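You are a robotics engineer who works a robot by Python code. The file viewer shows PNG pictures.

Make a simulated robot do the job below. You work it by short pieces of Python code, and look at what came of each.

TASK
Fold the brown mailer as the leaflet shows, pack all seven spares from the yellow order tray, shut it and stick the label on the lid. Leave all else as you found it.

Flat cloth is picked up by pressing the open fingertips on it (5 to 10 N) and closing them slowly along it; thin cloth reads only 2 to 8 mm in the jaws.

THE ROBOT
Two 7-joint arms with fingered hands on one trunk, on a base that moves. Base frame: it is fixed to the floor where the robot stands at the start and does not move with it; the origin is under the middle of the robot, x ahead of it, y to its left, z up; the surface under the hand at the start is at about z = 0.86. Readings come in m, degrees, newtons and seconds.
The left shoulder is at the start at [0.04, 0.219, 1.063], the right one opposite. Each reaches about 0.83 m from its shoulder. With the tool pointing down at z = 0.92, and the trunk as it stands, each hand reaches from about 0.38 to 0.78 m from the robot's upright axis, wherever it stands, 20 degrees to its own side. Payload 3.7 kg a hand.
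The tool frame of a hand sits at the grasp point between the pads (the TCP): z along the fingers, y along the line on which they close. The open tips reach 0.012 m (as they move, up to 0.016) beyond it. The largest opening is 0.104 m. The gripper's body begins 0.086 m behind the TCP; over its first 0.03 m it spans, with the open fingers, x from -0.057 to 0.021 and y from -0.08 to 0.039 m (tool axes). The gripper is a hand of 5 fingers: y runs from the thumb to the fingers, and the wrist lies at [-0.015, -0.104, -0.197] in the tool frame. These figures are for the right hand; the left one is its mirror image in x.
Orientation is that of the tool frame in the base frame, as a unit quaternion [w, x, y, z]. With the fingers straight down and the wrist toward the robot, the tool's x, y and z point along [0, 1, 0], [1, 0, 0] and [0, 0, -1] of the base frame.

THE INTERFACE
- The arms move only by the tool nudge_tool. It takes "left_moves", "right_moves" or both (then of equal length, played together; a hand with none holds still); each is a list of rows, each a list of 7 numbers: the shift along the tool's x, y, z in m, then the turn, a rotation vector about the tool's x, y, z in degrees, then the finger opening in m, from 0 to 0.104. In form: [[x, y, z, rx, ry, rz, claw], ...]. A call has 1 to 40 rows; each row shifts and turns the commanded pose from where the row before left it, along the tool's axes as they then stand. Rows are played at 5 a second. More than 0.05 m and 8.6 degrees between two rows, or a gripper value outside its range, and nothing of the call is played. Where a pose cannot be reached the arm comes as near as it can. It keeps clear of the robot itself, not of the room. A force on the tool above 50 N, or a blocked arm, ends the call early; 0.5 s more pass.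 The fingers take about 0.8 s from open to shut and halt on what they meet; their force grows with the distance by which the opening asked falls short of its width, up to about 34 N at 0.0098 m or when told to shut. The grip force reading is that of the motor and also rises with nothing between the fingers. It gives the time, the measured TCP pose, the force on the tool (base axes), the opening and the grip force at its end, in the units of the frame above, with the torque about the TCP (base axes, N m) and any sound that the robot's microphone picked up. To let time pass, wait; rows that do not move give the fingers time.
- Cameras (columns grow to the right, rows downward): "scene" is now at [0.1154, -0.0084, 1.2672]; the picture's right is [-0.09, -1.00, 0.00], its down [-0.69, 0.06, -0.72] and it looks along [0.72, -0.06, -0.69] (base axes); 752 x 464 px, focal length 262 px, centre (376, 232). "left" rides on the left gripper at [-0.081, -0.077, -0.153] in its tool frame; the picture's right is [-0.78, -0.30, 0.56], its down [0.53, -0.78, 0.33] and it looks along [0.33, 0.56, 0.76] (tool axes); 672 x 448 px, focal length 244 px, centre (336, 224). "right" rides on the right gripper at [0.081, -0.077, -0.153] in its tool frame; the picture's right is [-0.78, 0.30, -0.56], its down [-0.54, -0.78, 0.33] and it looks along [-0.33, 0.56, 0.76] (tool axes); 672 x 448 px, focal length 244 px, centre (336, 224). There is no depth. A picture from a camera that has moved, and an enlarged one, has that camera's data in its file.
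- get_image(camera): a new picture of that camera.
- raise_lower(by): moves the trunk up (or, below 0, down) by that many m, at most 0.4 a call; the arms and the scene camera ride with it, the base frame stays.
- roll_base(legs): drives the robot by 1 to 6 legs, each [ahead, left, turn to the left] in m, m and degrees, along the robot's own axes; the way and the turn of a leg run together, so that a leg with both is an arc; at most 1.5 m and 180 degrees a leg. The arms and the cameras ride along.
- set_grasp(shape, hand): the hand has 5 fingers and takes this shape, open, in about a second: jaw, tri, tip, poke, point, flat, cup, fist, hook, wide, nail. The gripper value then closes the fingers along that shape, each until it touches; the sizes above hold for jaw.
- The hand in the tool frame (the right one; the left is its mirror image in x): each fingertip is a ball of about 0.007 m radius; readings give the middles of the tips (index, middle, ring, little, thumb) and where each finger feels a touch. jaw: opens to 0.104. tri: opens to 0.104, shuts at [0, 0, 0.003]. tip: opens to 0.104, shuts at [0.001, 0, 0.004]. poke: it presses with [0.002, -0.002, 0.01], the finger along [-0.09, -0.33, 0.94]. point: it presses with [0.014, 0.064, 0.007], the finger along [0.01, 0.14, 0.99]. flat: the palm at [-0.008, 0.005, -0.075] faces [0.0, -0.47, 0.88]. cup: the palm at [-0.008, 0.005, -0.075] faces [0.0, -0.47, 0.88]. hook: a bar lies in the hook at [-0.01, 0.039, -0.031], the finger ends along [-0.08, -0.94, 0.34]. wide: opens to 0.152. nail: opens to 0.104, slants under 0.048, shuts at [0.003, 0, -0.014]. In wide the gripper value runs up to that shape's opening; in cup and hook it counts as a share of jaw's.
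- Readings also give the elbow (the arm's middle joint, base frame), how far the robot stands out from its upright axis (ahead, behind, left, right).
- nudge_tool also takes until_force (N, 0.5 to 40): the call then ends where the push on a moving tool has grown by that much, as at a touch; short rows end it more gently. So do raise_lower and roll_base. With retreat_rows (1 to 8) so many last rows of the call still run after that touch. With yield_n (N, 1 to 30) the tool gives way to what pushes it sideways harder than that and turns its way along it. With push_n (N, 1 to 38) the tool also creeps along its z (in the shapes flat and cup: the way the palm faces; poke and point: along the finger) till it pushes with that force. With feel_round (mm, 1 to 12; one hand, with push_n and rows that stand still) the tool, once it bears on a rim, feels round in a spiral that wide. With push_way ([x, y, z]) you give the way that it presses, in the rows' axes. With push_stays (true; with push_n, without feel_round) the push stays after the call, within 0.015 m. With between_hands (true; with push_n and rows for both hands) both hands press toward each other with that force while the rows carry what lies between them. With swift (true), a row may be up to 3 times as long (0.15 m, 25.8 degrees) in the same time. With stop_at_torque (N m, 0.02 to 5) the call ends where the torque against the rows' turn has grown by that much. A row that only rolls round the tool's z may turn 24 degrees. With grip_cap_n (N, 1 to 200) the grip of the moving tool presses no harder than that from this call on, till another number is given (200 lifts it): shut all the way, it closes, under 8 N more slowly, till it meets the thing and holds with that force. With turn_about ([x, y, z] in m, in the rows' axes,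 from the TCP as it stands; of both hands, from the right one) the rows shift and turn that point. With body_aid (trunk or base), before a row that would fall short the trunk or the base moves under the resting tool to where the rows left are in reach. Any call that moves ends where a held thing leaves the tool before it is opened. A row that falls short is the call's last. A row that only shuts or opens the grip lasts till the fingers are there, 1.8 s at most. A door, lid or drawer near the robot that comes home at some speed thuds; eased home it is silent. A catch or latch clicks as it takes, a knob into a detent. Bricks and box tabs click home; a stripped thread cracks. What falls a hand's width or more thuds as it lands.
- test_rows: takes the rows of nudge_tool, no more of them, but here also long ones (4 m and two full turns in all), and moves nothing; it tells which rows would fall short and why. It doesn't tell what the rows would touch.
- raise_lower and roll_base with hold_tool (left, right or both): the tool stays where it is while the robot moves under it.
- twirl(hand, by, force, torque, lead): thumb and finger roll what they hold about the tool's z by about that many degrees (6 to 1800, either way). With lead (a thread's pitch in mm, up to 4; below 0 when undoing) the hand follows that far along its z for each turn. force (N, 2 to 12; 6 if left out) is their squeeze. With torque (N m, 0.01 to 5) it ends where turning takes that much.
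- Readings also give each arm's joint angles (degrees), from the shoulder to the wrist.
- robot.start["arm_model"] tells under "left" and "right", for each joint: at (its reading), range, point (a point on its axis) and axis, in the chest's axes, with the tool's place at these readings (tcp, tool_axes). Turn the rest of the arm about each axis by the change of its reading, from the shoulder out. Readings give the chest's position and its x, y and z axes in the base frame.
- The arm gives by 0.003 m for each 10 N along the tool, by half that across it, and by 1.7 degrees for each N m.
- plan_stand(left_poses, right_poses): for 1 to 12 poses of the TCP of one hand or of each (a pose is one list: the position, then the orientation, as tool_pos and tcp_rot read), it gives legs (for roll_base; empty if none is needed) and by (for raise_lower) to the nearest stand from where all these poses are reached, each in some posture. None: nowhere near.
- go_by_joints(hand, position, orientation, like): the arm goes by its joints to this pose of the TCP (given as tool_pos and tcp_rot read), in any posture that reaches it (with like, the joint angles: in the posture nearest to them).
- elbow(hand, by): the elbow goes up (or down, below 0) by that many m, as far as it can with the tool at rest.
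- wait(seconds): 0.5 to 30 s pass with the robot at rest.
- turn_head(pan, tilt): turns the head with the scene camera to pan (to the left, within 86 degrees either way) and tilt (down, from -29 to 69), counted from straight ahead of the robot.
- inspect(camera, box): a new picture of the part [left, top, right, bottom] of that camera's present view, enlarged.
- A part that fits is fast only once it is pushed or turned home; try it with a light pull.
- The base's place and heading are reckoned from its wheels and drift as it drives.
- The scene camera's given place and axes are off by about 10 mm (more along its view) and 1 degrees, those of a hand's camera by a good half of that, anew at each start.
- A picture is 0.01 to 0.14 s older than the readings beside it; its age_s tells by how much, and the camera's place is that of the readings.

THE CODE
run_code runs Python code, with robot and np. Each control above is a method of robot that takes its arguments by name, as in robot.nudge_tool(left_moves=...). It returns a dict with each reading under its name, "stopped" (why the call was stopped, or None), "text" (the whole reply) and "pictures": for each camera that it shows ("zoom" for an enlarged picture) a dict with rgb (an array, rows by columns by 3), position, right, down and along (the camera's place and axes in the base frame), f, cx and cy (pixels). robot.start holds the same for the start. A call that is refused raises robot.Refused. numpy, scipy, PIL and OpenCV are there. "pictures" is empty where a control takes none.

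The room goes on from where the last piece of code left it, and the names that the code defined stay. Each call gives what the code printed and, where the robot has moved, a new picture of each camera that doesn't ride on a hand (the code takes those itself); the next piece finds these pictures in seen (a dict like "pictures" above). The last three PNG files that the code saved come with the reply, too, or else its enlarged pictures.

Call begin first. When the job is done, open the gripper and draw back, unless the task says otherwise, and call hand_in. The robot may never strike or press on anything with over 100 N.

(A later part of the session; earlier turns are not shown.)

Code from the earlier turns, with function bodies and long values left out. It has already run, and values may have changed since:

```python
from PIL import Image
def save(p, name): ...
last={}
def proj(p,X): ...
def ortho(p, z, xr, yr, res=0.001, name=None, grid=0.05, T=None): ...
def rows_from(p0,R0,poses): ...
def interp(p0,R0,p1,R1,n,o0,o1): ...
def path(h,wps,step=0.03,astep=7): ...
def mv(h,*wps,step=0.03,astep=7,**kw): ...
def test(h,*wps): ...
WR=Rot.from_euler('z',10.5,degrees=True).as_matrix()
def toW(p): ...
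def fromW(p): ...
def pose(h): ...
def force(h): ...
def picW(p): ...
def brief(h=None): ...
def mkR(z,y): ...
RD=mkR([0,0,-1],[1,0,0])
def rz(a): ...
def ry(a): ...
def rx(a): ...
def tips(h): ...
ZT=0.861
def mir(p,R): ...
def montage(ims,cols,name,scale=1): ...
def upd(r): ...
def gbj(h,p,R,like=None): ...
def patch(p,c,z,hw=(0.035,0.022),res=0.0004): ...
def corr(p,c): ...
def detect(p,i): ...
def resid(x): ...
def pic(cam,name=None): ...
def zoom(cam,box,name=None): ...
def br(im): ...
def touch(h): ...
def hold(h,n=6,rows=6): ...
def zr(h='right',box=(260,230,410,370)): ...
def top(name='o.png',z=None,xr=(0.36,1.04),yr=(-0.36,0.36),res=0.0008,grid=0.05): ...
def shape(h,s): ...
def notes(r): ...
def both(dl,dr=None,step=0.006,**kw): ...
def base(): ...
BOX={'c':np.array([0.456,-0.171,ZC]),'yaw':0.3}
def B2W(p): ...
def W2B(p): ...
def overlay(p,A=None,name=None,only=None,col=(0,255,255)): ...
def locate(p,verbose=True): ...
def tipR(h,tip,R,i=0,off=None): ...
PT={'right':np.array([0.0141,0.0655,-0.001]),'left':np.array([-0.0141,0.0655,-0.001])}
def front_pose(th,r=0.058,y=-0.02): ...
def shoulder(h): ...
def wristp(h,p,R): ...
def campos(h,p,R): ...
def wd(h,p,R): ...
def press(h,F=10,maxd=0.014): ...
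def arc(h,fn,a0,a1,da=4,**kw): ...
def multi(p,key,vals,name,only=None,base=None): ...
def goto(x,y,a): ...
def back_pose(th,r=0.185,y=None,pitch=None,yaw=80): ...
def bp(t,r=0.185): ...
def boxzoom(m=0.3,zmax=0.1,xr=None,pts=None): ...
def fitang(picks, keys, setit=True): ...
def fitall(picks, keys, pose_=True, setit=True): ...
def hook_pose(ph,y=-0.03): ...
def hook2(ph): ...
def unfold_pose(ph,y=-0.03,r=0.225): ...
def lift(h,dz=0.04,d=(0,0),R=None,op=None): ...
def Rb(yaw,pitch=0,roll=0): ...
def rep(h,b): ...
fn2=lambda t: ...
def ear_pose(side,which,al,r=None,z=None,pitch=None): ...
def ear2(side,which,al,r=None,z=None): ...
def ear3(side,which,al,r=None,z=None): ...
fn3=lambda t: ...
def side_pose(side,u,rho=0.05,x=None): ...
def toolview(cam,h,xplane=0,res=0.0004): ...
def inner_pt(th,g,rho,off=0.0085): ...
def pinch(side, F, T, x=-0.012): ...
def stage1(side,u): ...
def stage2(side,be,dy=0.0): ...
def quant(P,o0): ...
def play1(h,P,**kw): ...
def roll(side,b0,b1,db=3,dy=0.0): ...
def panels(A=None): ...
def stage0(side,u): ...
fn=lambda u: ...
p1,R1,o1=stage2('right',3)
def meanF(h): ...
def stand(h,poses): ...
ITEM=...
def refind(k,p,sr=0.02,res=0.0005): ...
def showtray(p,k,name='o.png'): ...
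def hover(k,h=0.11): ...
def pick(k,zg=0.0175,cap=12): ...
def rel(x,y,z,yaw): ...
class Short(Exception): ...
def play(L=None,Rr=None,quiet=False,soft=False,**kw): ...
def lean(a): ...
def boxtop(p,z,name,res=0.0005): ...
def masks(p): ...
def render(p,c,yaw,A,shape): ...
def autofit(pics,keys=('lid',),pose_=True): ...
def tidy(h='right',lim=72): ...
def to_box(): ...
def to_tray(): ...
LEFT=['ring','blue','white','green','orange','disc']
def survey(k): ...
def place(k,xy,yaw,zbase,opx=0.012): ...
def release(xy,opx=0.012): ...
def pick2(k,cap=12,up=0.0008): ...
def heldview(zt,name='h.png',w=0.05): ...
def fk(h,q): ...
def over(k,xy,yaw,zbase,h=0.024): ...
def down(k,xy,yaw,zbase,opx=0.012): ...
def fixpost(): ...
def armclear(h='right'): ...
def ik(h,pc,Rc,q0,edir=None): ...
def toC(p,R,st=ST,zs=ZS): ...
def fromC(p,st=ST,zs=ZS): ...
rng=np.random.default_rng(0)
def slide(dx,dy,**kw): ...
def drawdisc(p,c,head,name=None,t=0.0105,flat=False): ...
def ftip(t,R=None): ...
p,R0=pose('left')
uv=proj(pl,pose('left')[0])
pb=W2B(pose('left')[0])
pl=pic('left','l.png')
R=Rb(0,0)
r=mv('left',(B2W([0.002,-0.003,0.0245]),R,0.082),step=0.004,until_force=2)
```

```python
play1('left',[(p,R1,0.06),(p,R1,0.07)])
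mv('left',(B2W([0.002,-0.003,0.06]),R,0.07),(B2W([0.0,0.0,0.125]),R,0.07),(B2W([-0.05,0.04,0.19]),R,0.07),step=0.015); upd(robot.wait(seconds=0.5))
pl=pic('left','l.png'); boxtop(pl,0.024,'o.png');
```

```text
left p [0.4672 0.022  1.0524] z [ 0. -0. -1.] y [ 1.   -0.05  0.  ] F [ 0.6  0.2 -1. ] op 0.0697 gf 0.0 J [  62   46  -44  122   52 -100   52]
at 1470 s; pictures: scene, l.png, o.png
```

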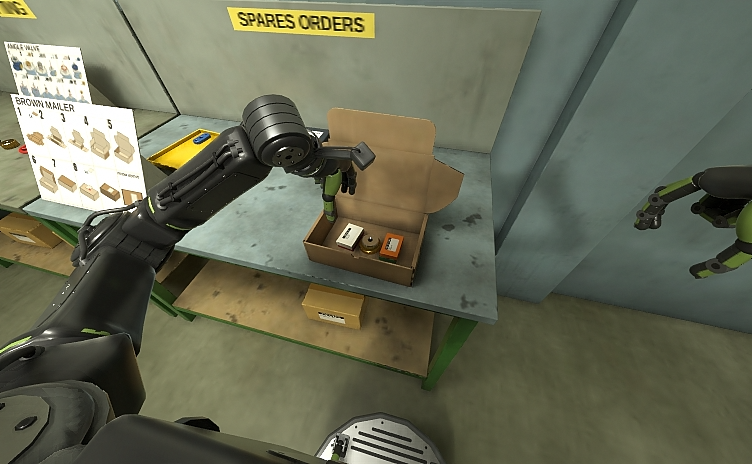

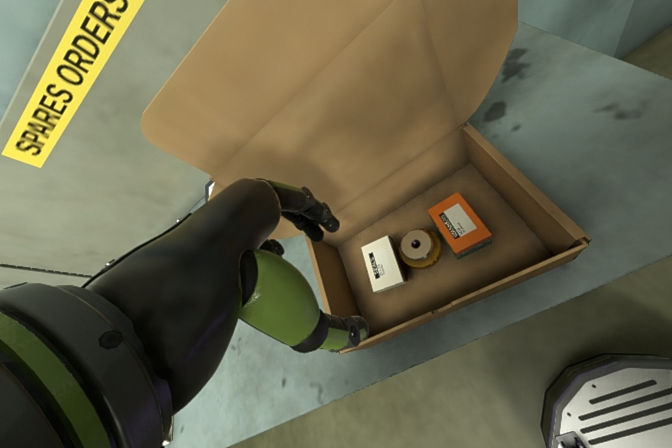

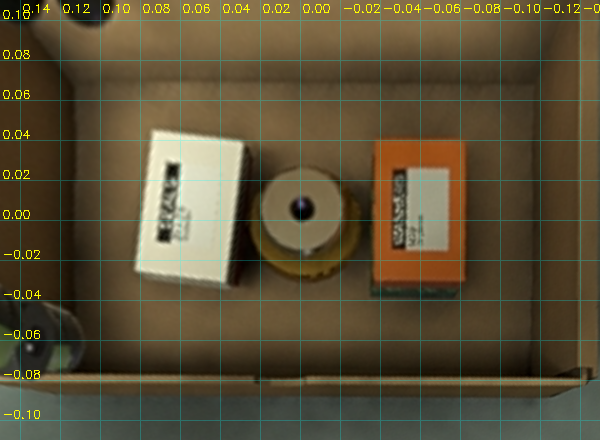

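```python
LEFT.remove('disc')
mv('left',rel(0.42,0.24,1.16,-25),rel(0.35,0.25,1.22,-25),step=0.03); print(toW(last['left_elbow']))
goto(-0.04,-0.1,0); to_tray(); brief('right')
pr=pic('right','r.png'); showtray(pr,'blue')
```

```text
left p [0.3411 0.0823 1.2211] z [-0.   -0.01 -1.  ] y [ 0.91 -0.42  0.  ] F [0.1 0.1 0.1] op 0.0698 gf 0.2 J [  87   66  -34  124   99 -104   34]
[0.1761 0.3363 1.2148]
base [-0.0399 -0.0996 -0.1   ] None
base [-0.0451  0.3022 -0.2   ] None
base [-0.035   0.5806 52.7   ] None
base [ 0.1382  0.6004 52.1   ] None
right p [0.8212 0.627  1.0194] z [-0. -0. -1.] y [ 0.18  0.98 -0.  ] F [ 0.6 -0.1 -0.8] op 0.071 gf 0.1 J [ 49  88 -44  84 109 -63 -37]
elbow [ 16.  79.  -1.  83.  98. -73. -35.] [0.6034 0.3294 1.1524]
right p [0.8202 0.6297 1.0183] z [-0.   -0.01 -1.  ] y [ 0.17  0.99 -0.01] F [-0.6  0.4  0.4] op 0.071 gf 0.0 J [ 17  79  -1  83  98 -74 -35]
at 1494 s; pictures: scene, r.png, o.png
```

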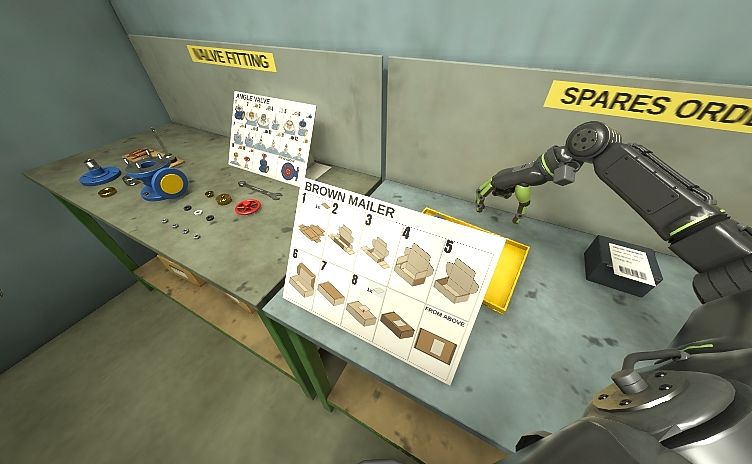

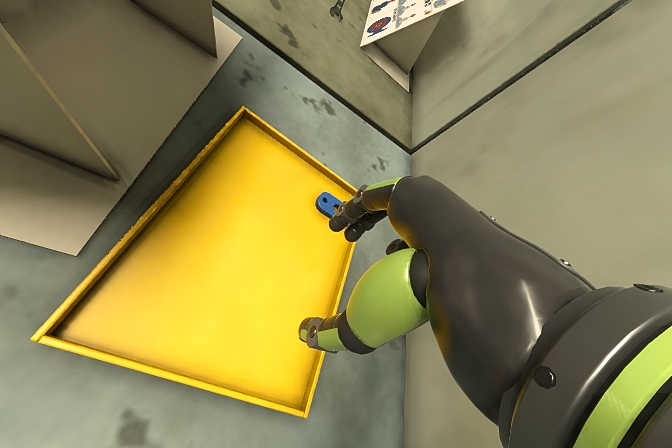

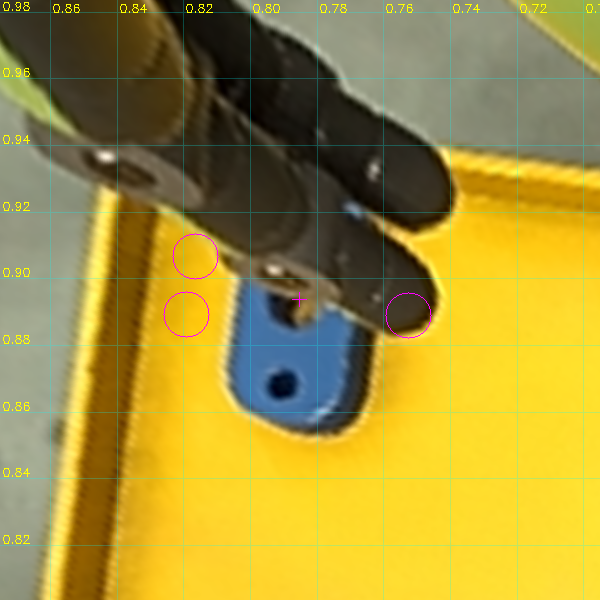

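```python
ITEM['blue'].update(c=np.array([0.892,0.787]),op=0.052)
p,R,op=hover('blue',0.075); print(wd('right',p,R),wd('right',*hover('blue',0.015)[:2])); test('right',(p,R),hover('blue',0.014)[:2])
mv('right',(p+[0,0,0.03],R,op),(p,R,op),step=0.02); upd(robot.wait(seconds=0.5))
pr=pic('right'); uv=proj(pr,np.array([*ITEM['blue']['c'],ZT+0.015])); pz=zoom('right',[uv[0]-90,uv[1]-65,uv[0]+90,uv[1]+55],'z.png'); showtray(pz,'blue')
```

```text
0.5924617100368674 0.602610587576927
every row is in reach
right fingertips at the last pose, as now bent (base frame): [[0.75, 0.836, 0.873], [0.768, 0.837, 0.873], [0.785, 0.788, 0.933], [0.796, 0.788, 0.938], [0.762, 0.752, 0.874]]
right p [0.8937 0.7868 0.9375] z [-0.  0. -1.] y [0.14 0.99 0.  ] F [-0.4 -0.3 -0.6] op 0.0513 gf 0.1 J [ 63  43 -26  37  72 -74 -53]
at 1497 s; pictures: scene, z.png, o.png
```

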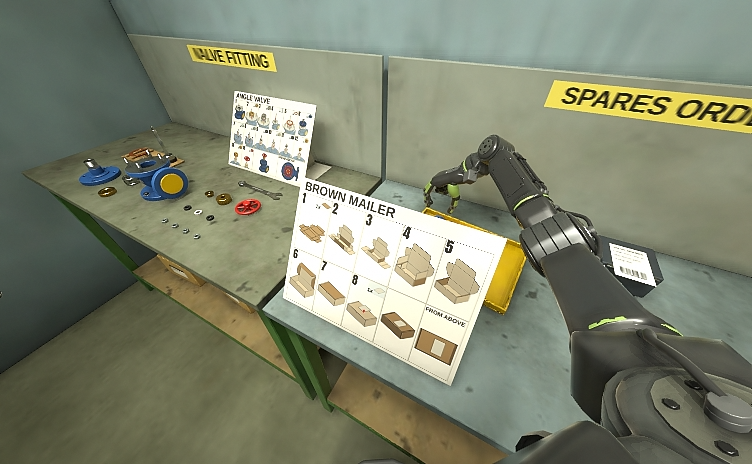

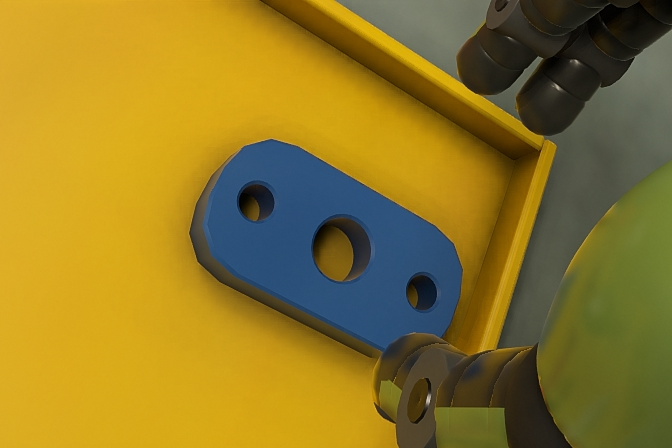

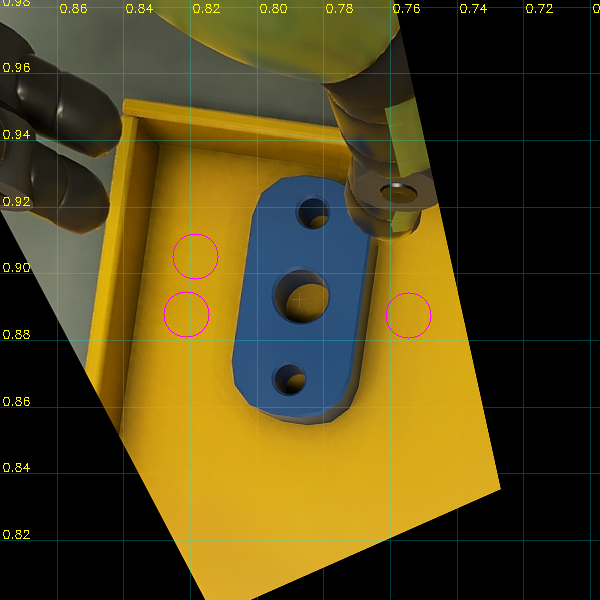

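```python
p,R=pose('right'); mv('right',(p+[-0.02,0,0.04],R,0.046),step=0.015,quiet=True); upd(robot.raise_lower(by=-0.04))
it=ITEM['blue']; it.update(c=np.array([0.893,0.787]),op=0.046,dy=-0.002)
R=rz(82)@ry(-1.5)@RD; c=np.array([*it['c'],ZT])-0.002*R[:,1]*[1,1,0]; op=0.046
mv('right',(c+[0,0,0.06],R,op),(c+[0,0,0.034],R,op),step=0.01,quiet=True); upd(robot.wait(seconds=0.5)); err=pose('right')[0]-c-[0,0,0.034]; print(err); c[:2]-=0.6*err[:2]
r=mv('right',(c+[0,0,0.010],R,op),step=0.003,until_force=2.5,quiet=True); p=pose('right')[0]; print('touch',p-c,touch('right'),tips('right')[[0,1,4],2]-ZT); brief('right')
if p[2]-ZT<0.0165:
    p,R=pose('right'); play1('right',[(p,R,op),(p,R,0.0),(p,R,0.0)],grip_cap_n=18); upd(robot.wait(seconds=0.5)); brief('right'); print(touch('right')); it['zg']=pose('right')[0][2]-ZT; print(it['zg'])
    r=mv('right',(p+[0,0,0.012],R,0),step=0.004,quiet=True); upd(robot.wait(seconds=0.5)); h1=heldview(-0.0005,None); print(r['stopped'],meanF('right'),last['right_opening'],touch('right'))
    upd(robot.wait(seconds=15)); h2=heldview(-0.0005,None); print(meanF('right'),last['right_opening'],touch('right')); Image.fromarray(np.hstack([h1,h2])).save('h.png')
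```

```text
[ 0.0005  0.0011 -0.0004]
touch [-0.0006  0.0003  0.0181] [None, None, None, None, [0.0044, -0.0337, 0.0123]] [0.0147 0.0147 0.0147]
right p [0.8918 0.7847 0.8791] z [ 0.01  0.03 -1.  ] y [0.14 0.99 0.03] F [ 0.9 -0.3  0.7] op 0.0461 gf 0.1 J [ 59  44 -25  39  74 -71 -54]
STOPPED stopped in row 8 (right hand): the force on the tool changed by as much as was asked; the commanded pose now lies on the row's line, as far along as the tool got
at 1504 s; pictures: scene
```

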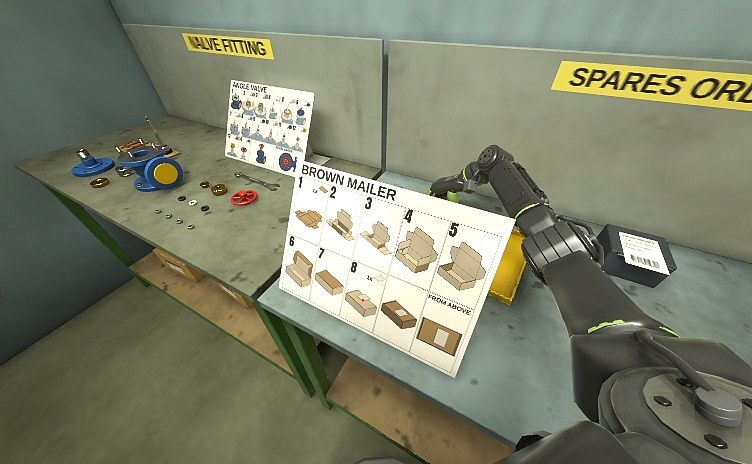

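```python
R=rz(82)@RD; mv('right',(c+[0,0,0.021],R,op),step=0.003,quiet=True); upd(robot.wait(seconds=0.5))
r=mv('right',(c+[0,0,0.010],R,op),step=0.002,until_force=4,quiet=True); p=pose('right')[0]; print('touch',p-c,touch('right'),meanF('right'))
if p[2]-ZT<0.0175:
    p,R=pose('right'); play1('right',[(p,R,op),(p,R,0.0),(p,R,0.0)],grip_cap_n=16); upd(robot.wait(seconds=0.5)); brief('right'); print(touch('right')); it['zg']=pose('right')[0][2]-ZT; print(it['zg'])
    r=mv('right',(p+[0,0,0.012],R,0),step=0.004,quiet=True); upd(robot.wait(seconds=0.5)); h1=heldview(-0.0005,None); print(r['stopped'],meanF('right'),last['right_opening'],touch('right'))
    upd(robot.wait(seconds=15)); h2=heldview(-0.0005,None); print(meanF('right'),last['right_opening'],touch('right')); Image.fromarray(np.hstack([h1,h2])).save('h.png')
```

```text
touch [-0.0005  0.0006  0.0173] [[0.013, 0.0311, 0.0121], [-0.013, 0.0297, 0.012], None, None, None] [-0.34  0.29  1.21]
right p [0.8924 0.7853 0.8768] z [ 0. -0. -1.] y [ 0.14  0.99 -0.  ] F [-0.1  0.4  1.9] op 0.0308 gf 16.3 J [ 61  43 -26  36  72 -72 -54]
[[0.0094, 0.0167, 0.0038], [-0.0093, 0.0166, 0.0042], None, None, [0.0009, -0.0179, 0.0033]]
0.015800000000000036
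None [-0.04  0.32 -1.67] 0.0307 [[0.0097, 0.0172, 0.0039], [-0.0087, 0.0167, 0.0037], None, None, [0.0004, -0.0191, 0.0034]]
[-0.27 -0.34 -1.6 ] 0.0304 [[0.0088, 0.0186, 0.0037], [-0.0086, 0.0184, 0.0047], None, None, [-0.001, -0.0172, 0.0019]]
at 1527 s; pictures: scene, h.png
```

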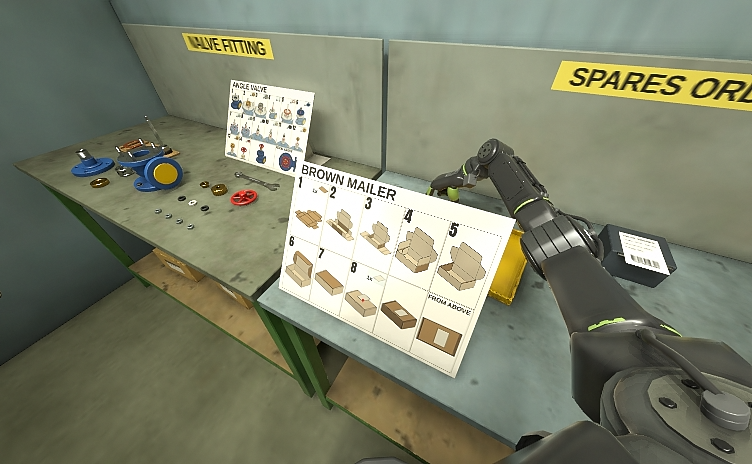

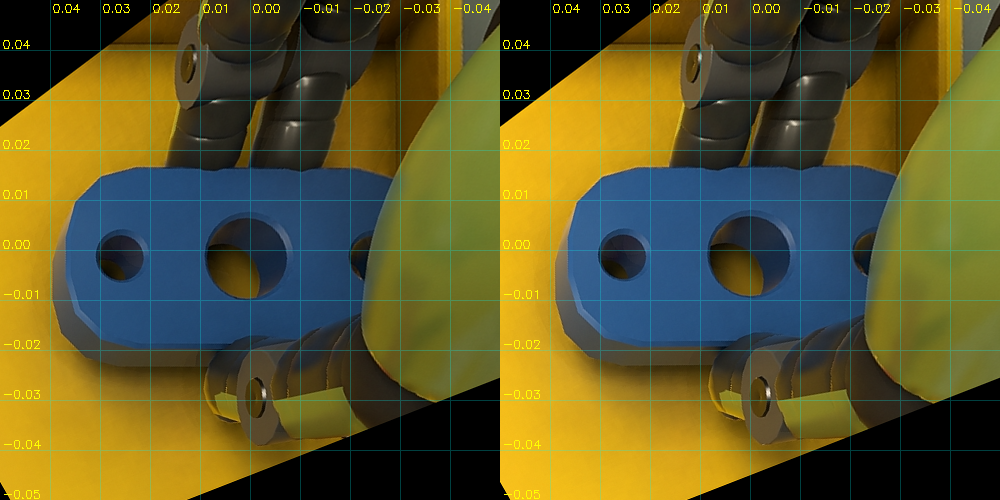

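```python
p,R=pose('right'); mv('right',(p+[-0.01,-0.005,0.05],R,0),([0.83,0.70,0.97],R,0),step=0.015); upd(robot.raise_lower(by=0.04)); print(touch('right'))
to_box(); fixpost(); print(touch('right'),last['right_opening'])
xy=(0.005,0.054); R=Rb(85)
wps=[(B2W([xy[0]-0.04,xy[1],0.17]),R),(B2W([*xy,0.125]),R),(B2W([*xy,0.04]),R)]
test('right',*wps)
if last['right_joint angles'][1]<80 and last['right_opening']>0.025:
    over('blue',xy,85,0.031,h=0.018); brief('right'); pr=pic('right','r.png'); boxtop(pr,0.031,'o.png');
```

```text
right p [0.8294 0.7004 0.9712] z [ 0. -0. -1.] y [ 0.14  0.99 -0.  ] F [-0.4 -0.9 -2.1] op 0.0305 gf 15.7 J [ 41  64 -14  77  83 -81 -33]
[[0.0085, 0.0177, 0.0044], [-0.0085, 0.0166, 0.004], None, None, [-0.0002, -0.0186, 0.0029]]
base [-0.0423  0.5681 -0.3   ] None
base [-0.0399  0.1338 -0.9   ] None
base [0.0008 0.1266 0.3   ] None
right p [ 0.4296 -0.1419  1.1186] z [ 0.  0. -1.] y [0.87 0.5  0.  ] F [ 0.1  0.1 -2.5] op 0.0299 gf 16.1 J [ 64  68 -35 119  85 -86  16]
fit [ 0.5113 -0.0163] -3.62 {'lid': -1.0}
[[0.0084, 0.0168, 0.004], [-0.0097, 0.0163, 0.0036], None, None, [0.0004, -0.0198, 0.0029]] 0.0299
every row is in reach
right fingertips at the last pose, as now bent (base frame): [[0.521, 0.012, 0.9], [0.538, 0.013, 0.9], [0.555, -0.013, 0.97], [0.567, -0.014, 0.975], [0.531, -0.034, 0.901]]
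[0.0056 0.0534 0.0606] None
right p [0.5203 0.0367 0.9241] z [ 0. -0. -1.] y [ 0.15  0.99 -0.  ] F [ 0.6 -0.4 -0.5] op 0.0306 gf 16.1 J [ 56  30 -52  83  83 -76 -42]
at 1551 s; pictures: scene, r.png, o.png
```

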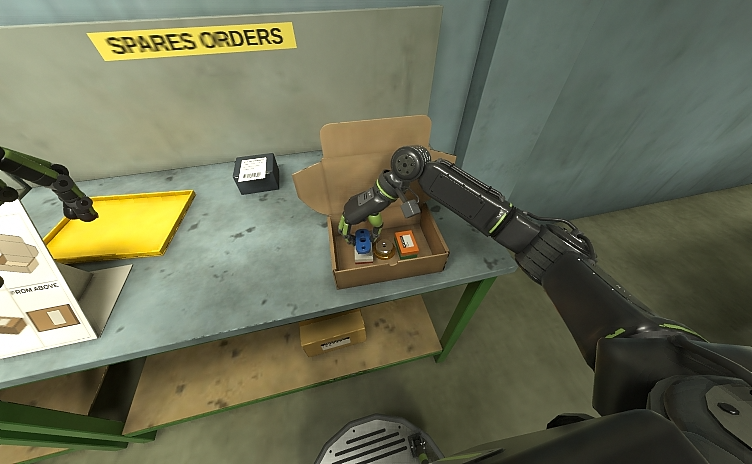

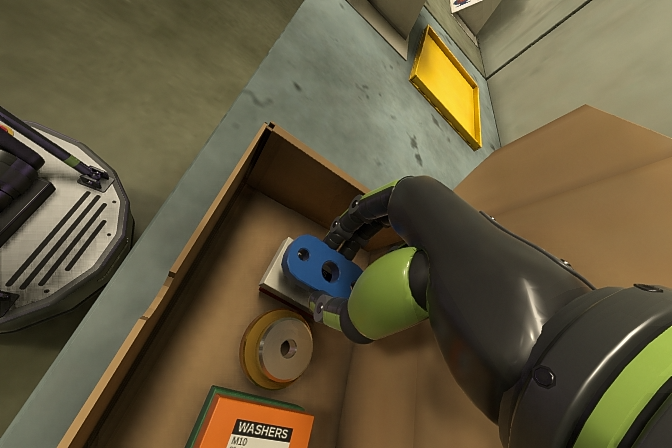

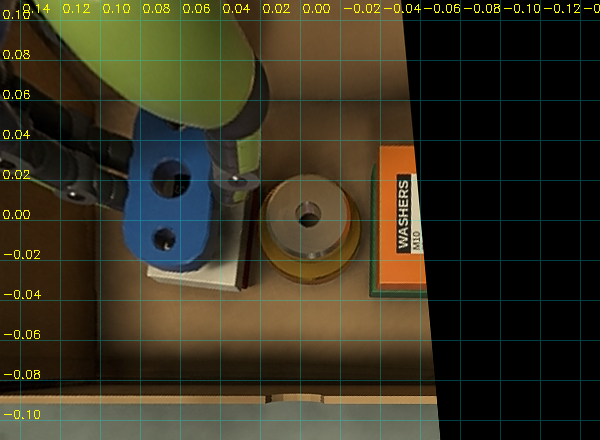

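```python
ok=down('blue',(0.005,0.0525),85,0.031,opx=0.02); print(ok)
if ok: LEFT.remove('blue')
pr=pic('right','r.png'); pz=boxzoom(); autofit([pz]); save(pz,'z.png'); print(LEFT)
```

```text
right p [0.5197 0.0367 0.9033] z [-0.    0.01 -1.  ] y [0.15 0.99 0.01] F [-0.1 -0.2  0.5] op 0.0306 gf 16.2 J [ 54  30 -52  82  82 -74 -44]
at [0.005  0.0534 0.0398] expected z 0.04230000000000004 [0.55 0.04 0.62]
None
None [ 0.06 -0.24  0.12] None
right p [0.4687 0.01   1.0544] z [ 0.    0.01 -1.  ] y [0.15 0.99 0.01] F [0.3 0.7 0.6] op 0.0503 gf 0.0 J [ 65  39 -45  99  92 -87 -28]
True
fit [ 0.5114 -0.0162] -3.56 {'lid': -1.2}
[]
at 1560 s; pictures: scene, r.png, z.png
```

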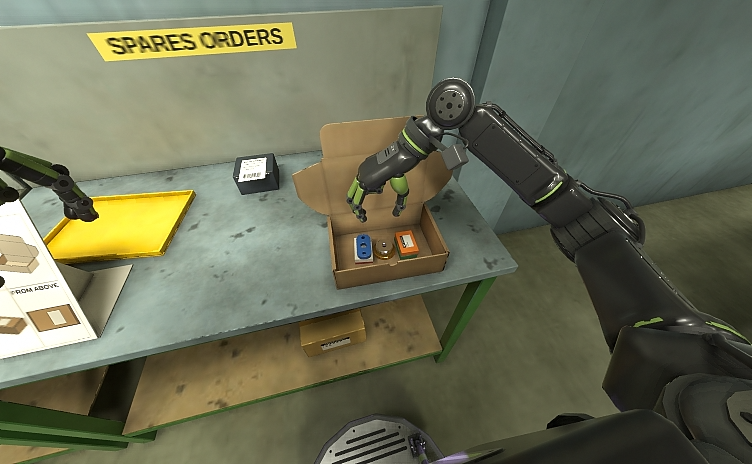

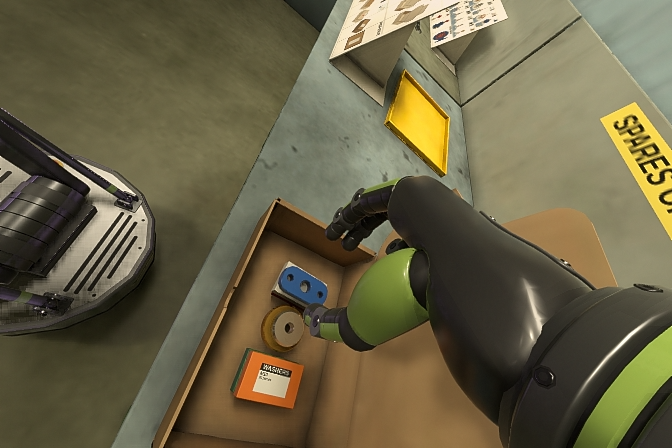

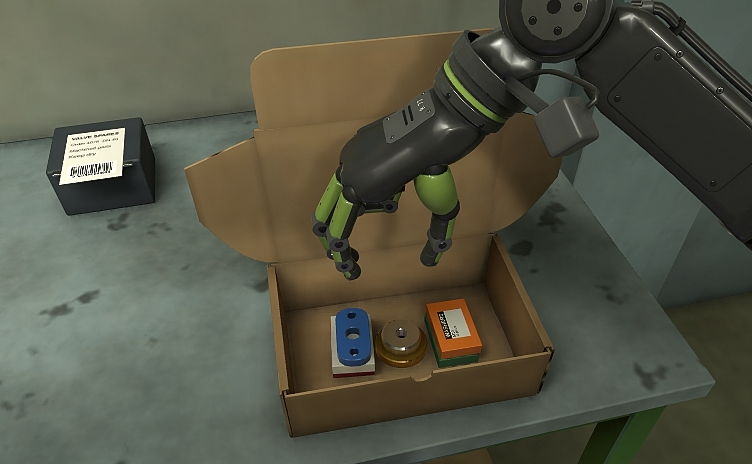

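```python
mv('right',rel(0.40,-0.25,1.16,30),step=0.03,quiet=True); goto(-0.03,0.0,0); goto(-0.02,0.0,-3.5)
upd(robot.turn_head(pan=0,tilt=42)); pz=boxzoom(); autofit([pz]); overlay(pz,None,'o.png')
```

```text
base [-0.0314  0.0022 -0.1   ] None
base [-0.0224 -0.0009 -3.1   ] None
fit [ 0.5112 -0.0181] -3.34 {'lid': -0.8}
at 1567 s; pictures: scene, o.png
```

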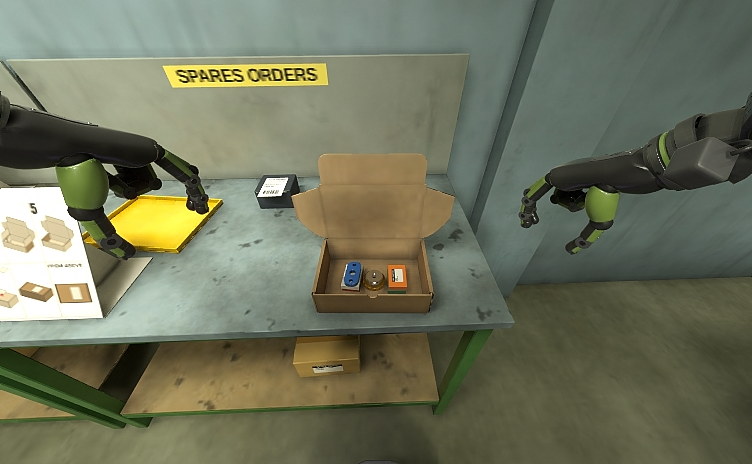

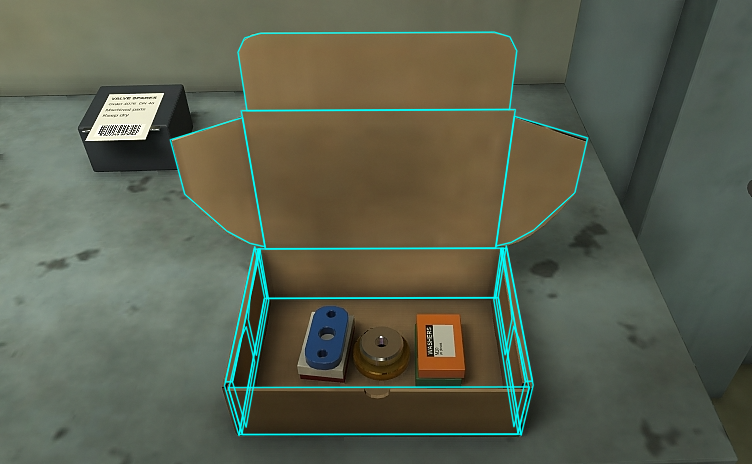

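```python
P=panels({'lid':0,'tuck':0,'b':90})
for k in('b','lid','tuck','wl','wr','f','il','tl'): print(k,np.round(P[k],4).tolist())
ps=pic('scene'); ims=[]
for s in(1,-1):
    uv=proj(ps,B2W([0.085,s*0.13,0.19])); z_=zoom('scene',[uv[0]-90,uv[1]-62,uv[0]+90,uv[1]+50])
    T=(B2W([0.087,0,0]),rz(BOX['yaw'])@np.array([[0,0,-1],[0,1,0],[1,0,0.]]))
    ims.append(ortho(z_,0,(0.06,0.33),(0.06,0.21) if s>0 else (-0.21,-0.06),0.0004,None,0.02,T))
Image.fromarray(np.hstack(ims)).save('o.png')
```

```text
b [[0.085, -0.128, 0.0], [0.085, -0.128, 0.077], [0.085, 0.128, 0.077], [0.085, 0.128, 0.0]]
lid [[0.085, -0.12, 0.077], [0.085, -0.12, 0.243], [0.085, 0.12, 0.243], [0.085, 0.12, 0.077]]
tuck [[0.085, -0.115, 0.243], [0.085, -0.115, 0.297], [0.085, -0.108, 0.309], [0.085, -0.095, 0.313], [0.085, 0.095, 0.313], [0.085, 0.108, 0.309], [0.085, 0.115, 0.297], [0.085, 0.115, 0.243]]
wl [[0.085, 0.12, 0.08], [0.085, 0.135, 0.085], [0.085, 0.156, 0.102], [0.085, 0.189, 0.15], [0.085, 0.189, 0.213], [0.085, 0.12, 0.236]]
wr [[0.085, -0.12, 0.08], [0.085, -0.135, 0.085], [0.085, -0.156, 0.102], [0.085, -0.189, 0.15], [0.085, -0.189, 0.213], [0.085, -0.12, 0.236]]
f [[-0.085, -0.128, 0.0], [-0.0863, -0.128, 0.077], [-0.0863, 0.128, 0.077], [-0.085, 0.128, 0.0]]
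il [[-0.082, 0.125, 0.079], [-0.079, 0.125, 0.003], [0.079, 0.125, 0.003], [0.082, 0.125, 0.079]]
tl [[-0.082, 0.131, 0.079], [-0.082, 0.125, 0.079], [0.082, 0.125, 0.079], [0.082, 0.131, 0.079]]
at 1567 s; pictures: o.png
```

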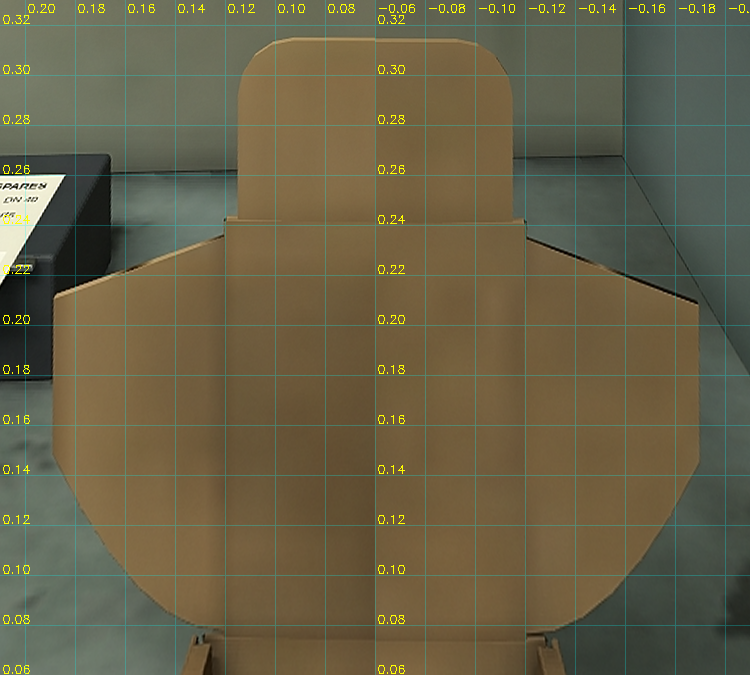

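```python
def H(h,yaw,pitch=0,roll=0):
    # level hand, thumb up; finger points along yaw (box frame), pitch>0 points down
    s=-1 if h=='left' else 1; R0=np.array([[0,0,s],[0,-s,0],[1,0,0.]]).T
    return rz(BOX['yaw']+yaw)@ry(pitch)@rx(roll)@R0
def fp(h,t,R): return B2W(t)-R@PT[h],R
def chest(): 
    A=np.array(last['chest axes']); return toW(np.array(last['chest position'])),WR.T@A.T
def ikW(h,p,R,q0,edir=None):
    c,A=chest(); return ik(h,A.T@(np.array(p)-c),A.T@R,np.array(q0,float),None if edir is None else np.array(edir,float))
def fkW(h,q):
    c,A=chest(); p,R,pts=fk(h,q); return A@p+c,A@R,pts@A.T+c
def postures(h,p,R,edirs,n=10):
    sols=[]
    for ed in edirs:
        for t in range(n):
            q,e=ikW(h,p,R,rng.uniform([0,0,-100,40,-120,-90,-120],[90,70,60,120,120,90,120]),ed)
            if e<0.2 and all(np.abs(q-s).max()>8 for s in sols): sols.append(q); print(h,ed,np.round(q),'elbow(box)',np.round(W2B(fkW(h,q)[2][3]),2))
    return sols
def wingpt(s,th,r=0.058,z=0.19,off=0.0085,al=0):
    t=np.radians(th); d=np.array([-np.sin(t),s*np.cos(t),0]); n=np.array([np.cos(t),s*np.sin(t),0])
    return np.array([0.085,s*0.12,z])+r*d+off*n
print(np.linalg.det(H('left',0)),H('left',0),H('right',0))
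postures('left',*fp('left',wingpt(1,0),H('left',-85)),[(0,1,-0.7),(0,1,0)])
postures('left',*fp('left',wingpt(1,110),H('left',-80)),[(0,1,-0.7)])
postures('right',*fp('right',[0.0767,0.09,0.19],H('right',55)),[(0,-1,-0.7),(0,-1,0)])
brief('left'); brief('right')
```

```text
0.9999999999999996 [[ 0.      0.0582  0.9983]
 [ 0.      0.9983 -0.0582]
 [-1.      0.      0.    ]] [[ 0.     -0.0582  0.9983]
 [ 0.     -0.9983 -0.0582]
 [ 1.      0.      0.    ]]
left (0, 1, -0.7) [ 35.  55. -44.  89. -20.  25. 171.] elbow(box) [-0.37  0.46  0.19]
left (0, 1, -0.7) [ 28.  49. -31.  89. 139. -29.   6.] elbow(box) [-0.38  0.44  0.16]
left (0, 1, -0.7) [  26.   47.  -28.   89.  -45.   30. -171.] elbow(box) [-0.38  0.43  0.15]
left (0, 1, 0) [ 36.  55. -47.  89. 163. -25. -11.] elbow(box) [-0.37  0.46  0.19]
left (0, 1, 0) [ 66.  62. -90.  89.  36.  28. 128.] elbow(box) [-0.34  0.48  0.27]
left (0, 1, -0.7) [ 17.  50. -33. 113.  86.  -7.  55.] elbow(box) [-0.41  0.44  0.14]
left (0, 1, -0.7) [  17.   50.  -33.  113.  -94.    7. -125.] elbow(box) [-0.41  0.44  0.14]
left (0, 1, -0.7) [  24.   55.  -44.  113.  -43.   -0. -171.] elbow(box) [-0.4   0.46  0.17]
right (0, -1, -0.7) [ 39.   5. -65.  94. -40. -54. 161.] elbow(box) [-0.28 -0.24  0.1 ]
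right (0, -1, -0.7) [ 39.   5. -65.  94. 140.  54. -19.] elbow(box) [-0.28 -0.24  0.1 ]
right (0, -1, -0.7) [  66.    9.  -97.   94.  -27.  -71. -171.] elbow(box) [-0.2  -0.26  0.21]
right (0, -1, 0) [ 48.   8. -76.  94. -37. -60. 171.] elbow(box) [-0.25 -0.26  0.13]
left p [0.3436 0.2303 1.2209] z [-0. -0. -1.] y [ 0.88 -0.47 -0.  ] F [0.4 1.  0.5] op 0.0698 gf 0.0 J [  86   66  -33  125   99 -104   34]
right p [ 0.3664 -0.2725  1.1585] z [ 0. -0. -1.] y [0.89 0.45 0.  ] F [ 0.3 -0.1 -0.6] op 0.0503 gf 0.0 J [ 72  66 -35 123  90 -93  23]
at 1567 s; pictures: none, as the robot has not moved
```

```python
def backoff_set(targets,back=0.28):
    # targets: hand -> (p,R,like) as they shall stand with the base where it is now
    b0=base().copy(); c0,A0=chest(); relp={h:(A0.T@(np.array(p)-c0),A0.T@R,like) for h,(p,R,like) in targets.items()}
    r=upd(robot.roll_base(legs=[[-back,0,0]])); notes(r); print(base(),r['stopped'])
    for h,(pc,Rc,like) in relp.items():
        c,A=chest(); gbj(h,A@pc+c,A@Rc,like=like)
    return b0
shape('left','point'); shape('right','point')
tl=fp('left',[0.10,0.27,0.19],H('left',-100)); tr=fp('right',[-0.01,0.04,0.20],H('right',55))
ql,e=ikW('left',*tl,[28,49,-31,89,139,-40,6],(0,1,-0.6)); qr,e2=ikW('right',*tr,[39,15,-65,100,140,54,-19],(0,-1,-0.5)); print(np.round(ql),e,np.round(qr),e2)
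b0=backoff_set({'left':(*tl,ql),'right':(*tr,qr)})
```

```text
left point 0.0 [[-0.0134, 0.0629, -0.0002], [0.0109, -0.0075, -0.0531], [0.0247, -0.0098, -0.0601], [0.0393, -0.0103, -0.061], [-0.0197, 0.0345, -0.0279]]
right point 0.0002 [[0.0139, 0.0644, -0.0013], [-0.0103, -0.0084, -0.0522], [-0.0248, -0.01, -0.0602], [-0.0377, -0.0112, -0.0617], [0.0193, 0.0327, -0.0287]]
[ 47.  48. -40.  51. 152. -71.  -6.] 1.7209758912970397e-14 [ 34.  16. -71. 117. 139.  66. -21.] 1.512630913021462e-14
[-0.2944  0.0165 -3.5   ] None
left p [0.2871 0.2738 1.0393] z [-0.23 -0.97  0.  ] y [ 0.97 -0.23  0.  ] F [0.  0.1 0.1] op 0.0 gf 0.1 J [ 44  48 -35  53 148 -71  -4]
right p [0.1784 0.0769 1.0503] z [0.62 0.78 0.  ] y [ 0.78 -0.62  0.  ] F [ 0.4 -0.4  0. ] op 0.0961 gf 0.0 J [  86   10 -122  118  162   95   26]
at 1581 s; pictures: scene
```

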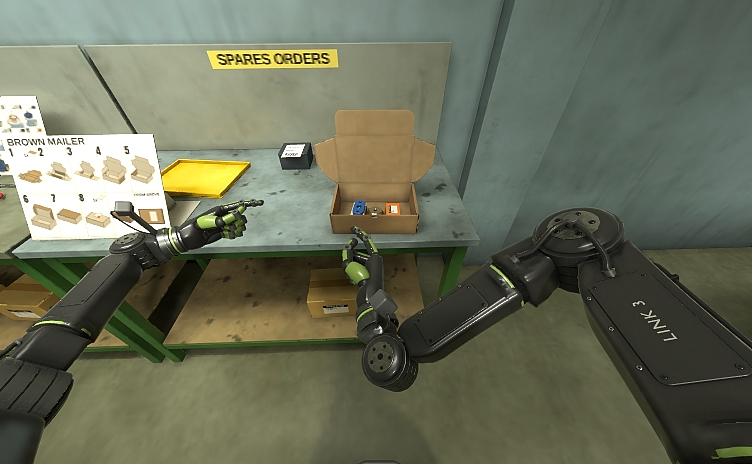

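```python
dv=rz(-3.3)@np.array([0,-0.10,0]); pl_,Rl=pose('left'); pr_,Rr_=pose('right')
play(L=path('left',[(pl_+dv,Rl)],0.02),Rr=path('right',[(pr_+dv,Rr_)],0.02))
r=upd(robot.elbow(hand='right',by=-0.08)); brief('right'); print(W2B(toW(last['right_elbow'])))
tgt=b0[:2]-dv[:2]; goto(tgt[0]-0.28,tgt[1]+0.016,-3.3); print([W2B(tips(h)[0]) for h in('left','right')])
```

```text
left p [0.2806 0.1741 1.0409] z [-0.23 -0.97  0.  ] y [ 0.97 -0.23  0.  ] F [0.2 0.2 0.1] op 0.0 gf 0.1 J [ 38  43 -31  71 139 -56   3]
right p [ 0.1718 -0.0215  1.05  ] z [0.62 0.78 0.  ] y [ 0.78 -0.62  0.  ] F [-1.1 -0.6  0.3] op 0.0961 gf 0.1 J [  81   33 -120  129  148   86   21]
right p [ 0.1716 -0.0215  1.0502] z [ 0.62  0.78 -0.  ] y [ 0.78 -0.62  0.  ] F [ 0.5 -0.1 -0.1] op 0.0961 gf 0.0 J [  62   39 -100  129  144   76    7]
[-0.5355 -0.4172  0.2215]
base [-0.297   0.1136 -3.2   ] None
[array([-0.1892,  0.2662,  0.1892]), array([-0.2964,  0.0406,  0.2008])]
at 1586 s; pictures: scene
```

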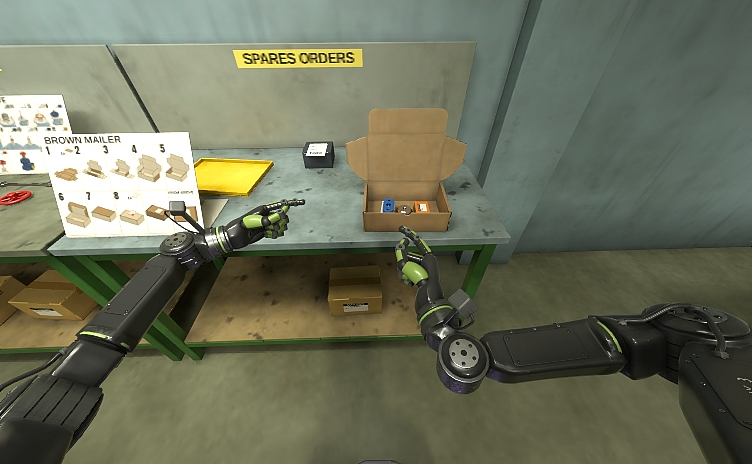

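```python
r=upd(robot.roll_base(legs=[[0.26,0,0]])); notes(r); print(base(),r['stopped'])
upd(robot.turn_head(pan=-8,tilt=40)); pz=boxzoom(); autofit([pz]); overlay(pz,None,'o.png'); print([W2B(tips(h)[0]) for h in('left','right')])
pl=pic('left'); overlay(pl,None,'l.png'); pr=pic('right'); overlay(pr,None,'r.png');
```

```text
[-0.0386  0.0951 -3.4   ] None
fit [ 0.5129 -0.019 ] -3.81 {'lid': -1.2}
[array([0.0654, 0.2663, 0.1895]), array([-0.0397,  0.0382,  0.2009])]
at 1590 s; pictures: scene, o.png, l.png, r.png
```

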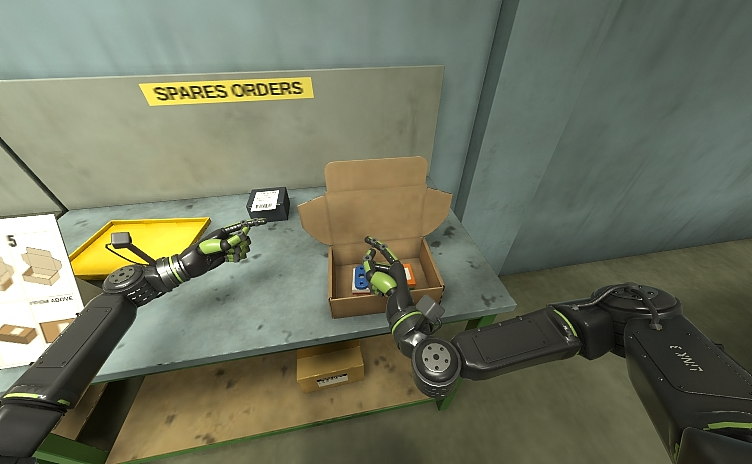

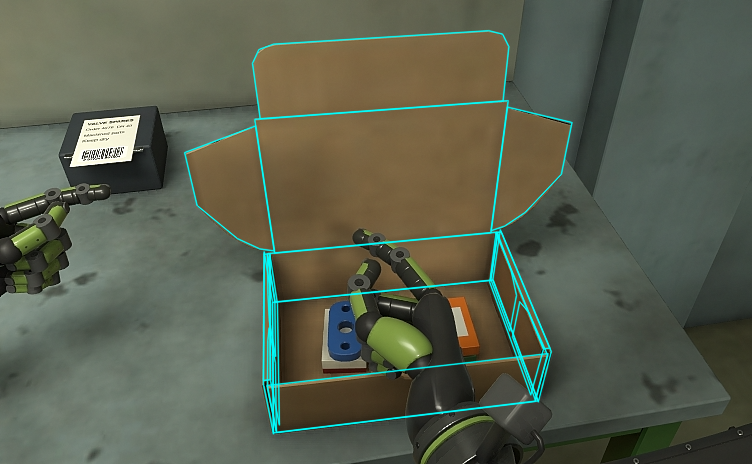

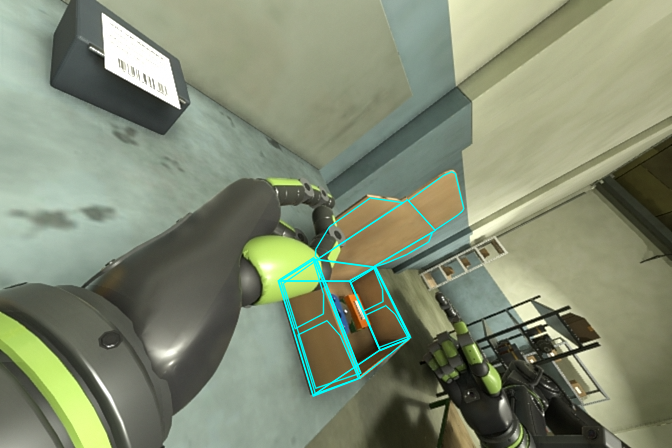

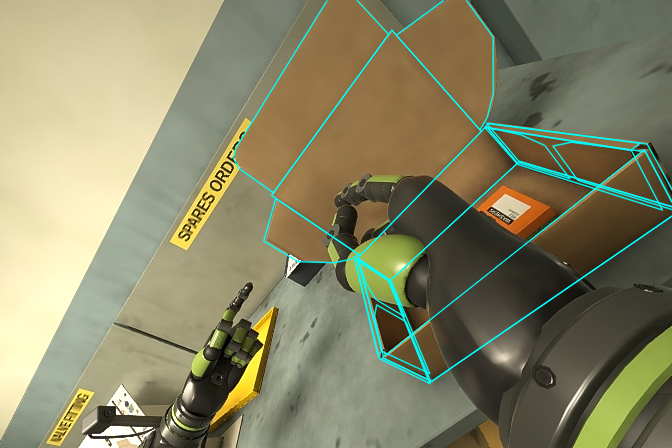

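```python
def wingpt(s,th,r=0.058,z=0.19,off=0.0085,x0=0.089):
    t=np.radians(th); d=np.array([-np.sin(t),s*np.cos(t),0]); n=np.array([np.cos(t),s*np.sin(t),0])
    return np.array([x0,s*0.12,z])+r*d+off*n
HR=H('right',55); HL=H('left',-100)
mv('right',fp('right',[0.06,0.082,0.19],HR),step=0.015); r=mv('right',fp('right',[0.081,0.082,0.19],HR),step=0.003,until_force=1.5); print(W2B(tips('right')[0]),touch('right'),meanF('right'))
mv('left',fp('left',[0.106,0.26,0.19],HL),fp('left',[0.106,0.178,0.19],HL),step=0.01,until_force=2); upd(robot.wait(seconds=0.5)); print(W2B(tips('left')[0]),touch('left'))
pl=pic('left'); overlay(pl,None,'l.png');
```

```text
right p [0.5273 0.1033 1.0402] z [0.63 0.78 0.  ] y [ 0.78 -0.63  0.  ] F [-0.1  0.2 -0.5] op 0.0961 gf 0.0 J [ 66  27 -95 106 150  65  10]
right p [0.5508 0.098  1.04  ] z [0.63 0.78 0.  ] y [ 0.78 -0.63 -0.  ] F [ 0.3  0.  -0.2] op 0.0961 gf 0.1 J [ 67  27 -95 102 150  61  12]
[0.0811 0.0841 0.1908] None [-0.19 -0.02 -0.21]
left p [0.5681 0.1658 1.04  ] z [-0.24 -0.97  0.01] y [ 0.97 -0.24 -0.  ] F [ 0.6 -1.1 -0.4] op 0.0 gf 0.1 J [ 44  32 -37  67 133 -49   6]
[0.1031 0.1773 0.1895] None
at 1600 s; pictures: scene, l.png
```

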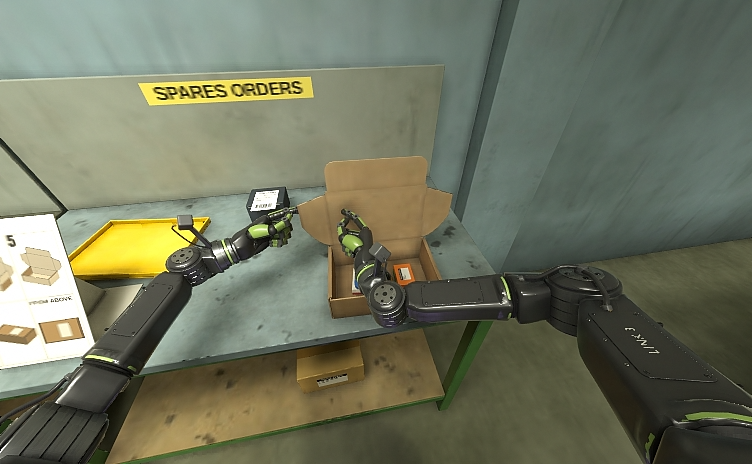

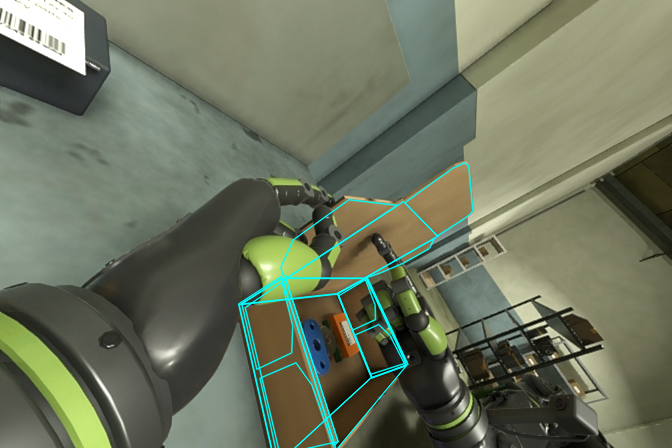

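```python
mv('right',fp('right',[0.0815,0.10,0.19],HR),step=0.006,quiet=True)
def fL(th): return fp('left',wingpt(1,th),HL)
mv('left',fL(0),step=0.004,quiet=True)
for a0,a1 in((0,15),(15,30),(30,45)):
    r=arc('left',fL,a0,a1,3); print(a1,r['stopped'],meanF('left'),meanF('right'))
pz=boxzoom(); autofit([pz],keys=('lid','wl')) if False else None; overlay(pz,{'wl':45,'lid':-2},'o.png'); pr=pic('right'); overlay(pr,{'wl':45,'lid':-2},'r.png');
```

```text
15 None [ 2.27 -0.1   0.64] [-2.43  0.48  0.08]
30 None [ 2.65 -0.1  -0.1 ] [-2.6   0.17  1.08]
45 None [ 1.73  0.86 -0.06] [-1.88 -0.36  0.07]
at 1610 s; pictures: scene, o.png, r.png
```

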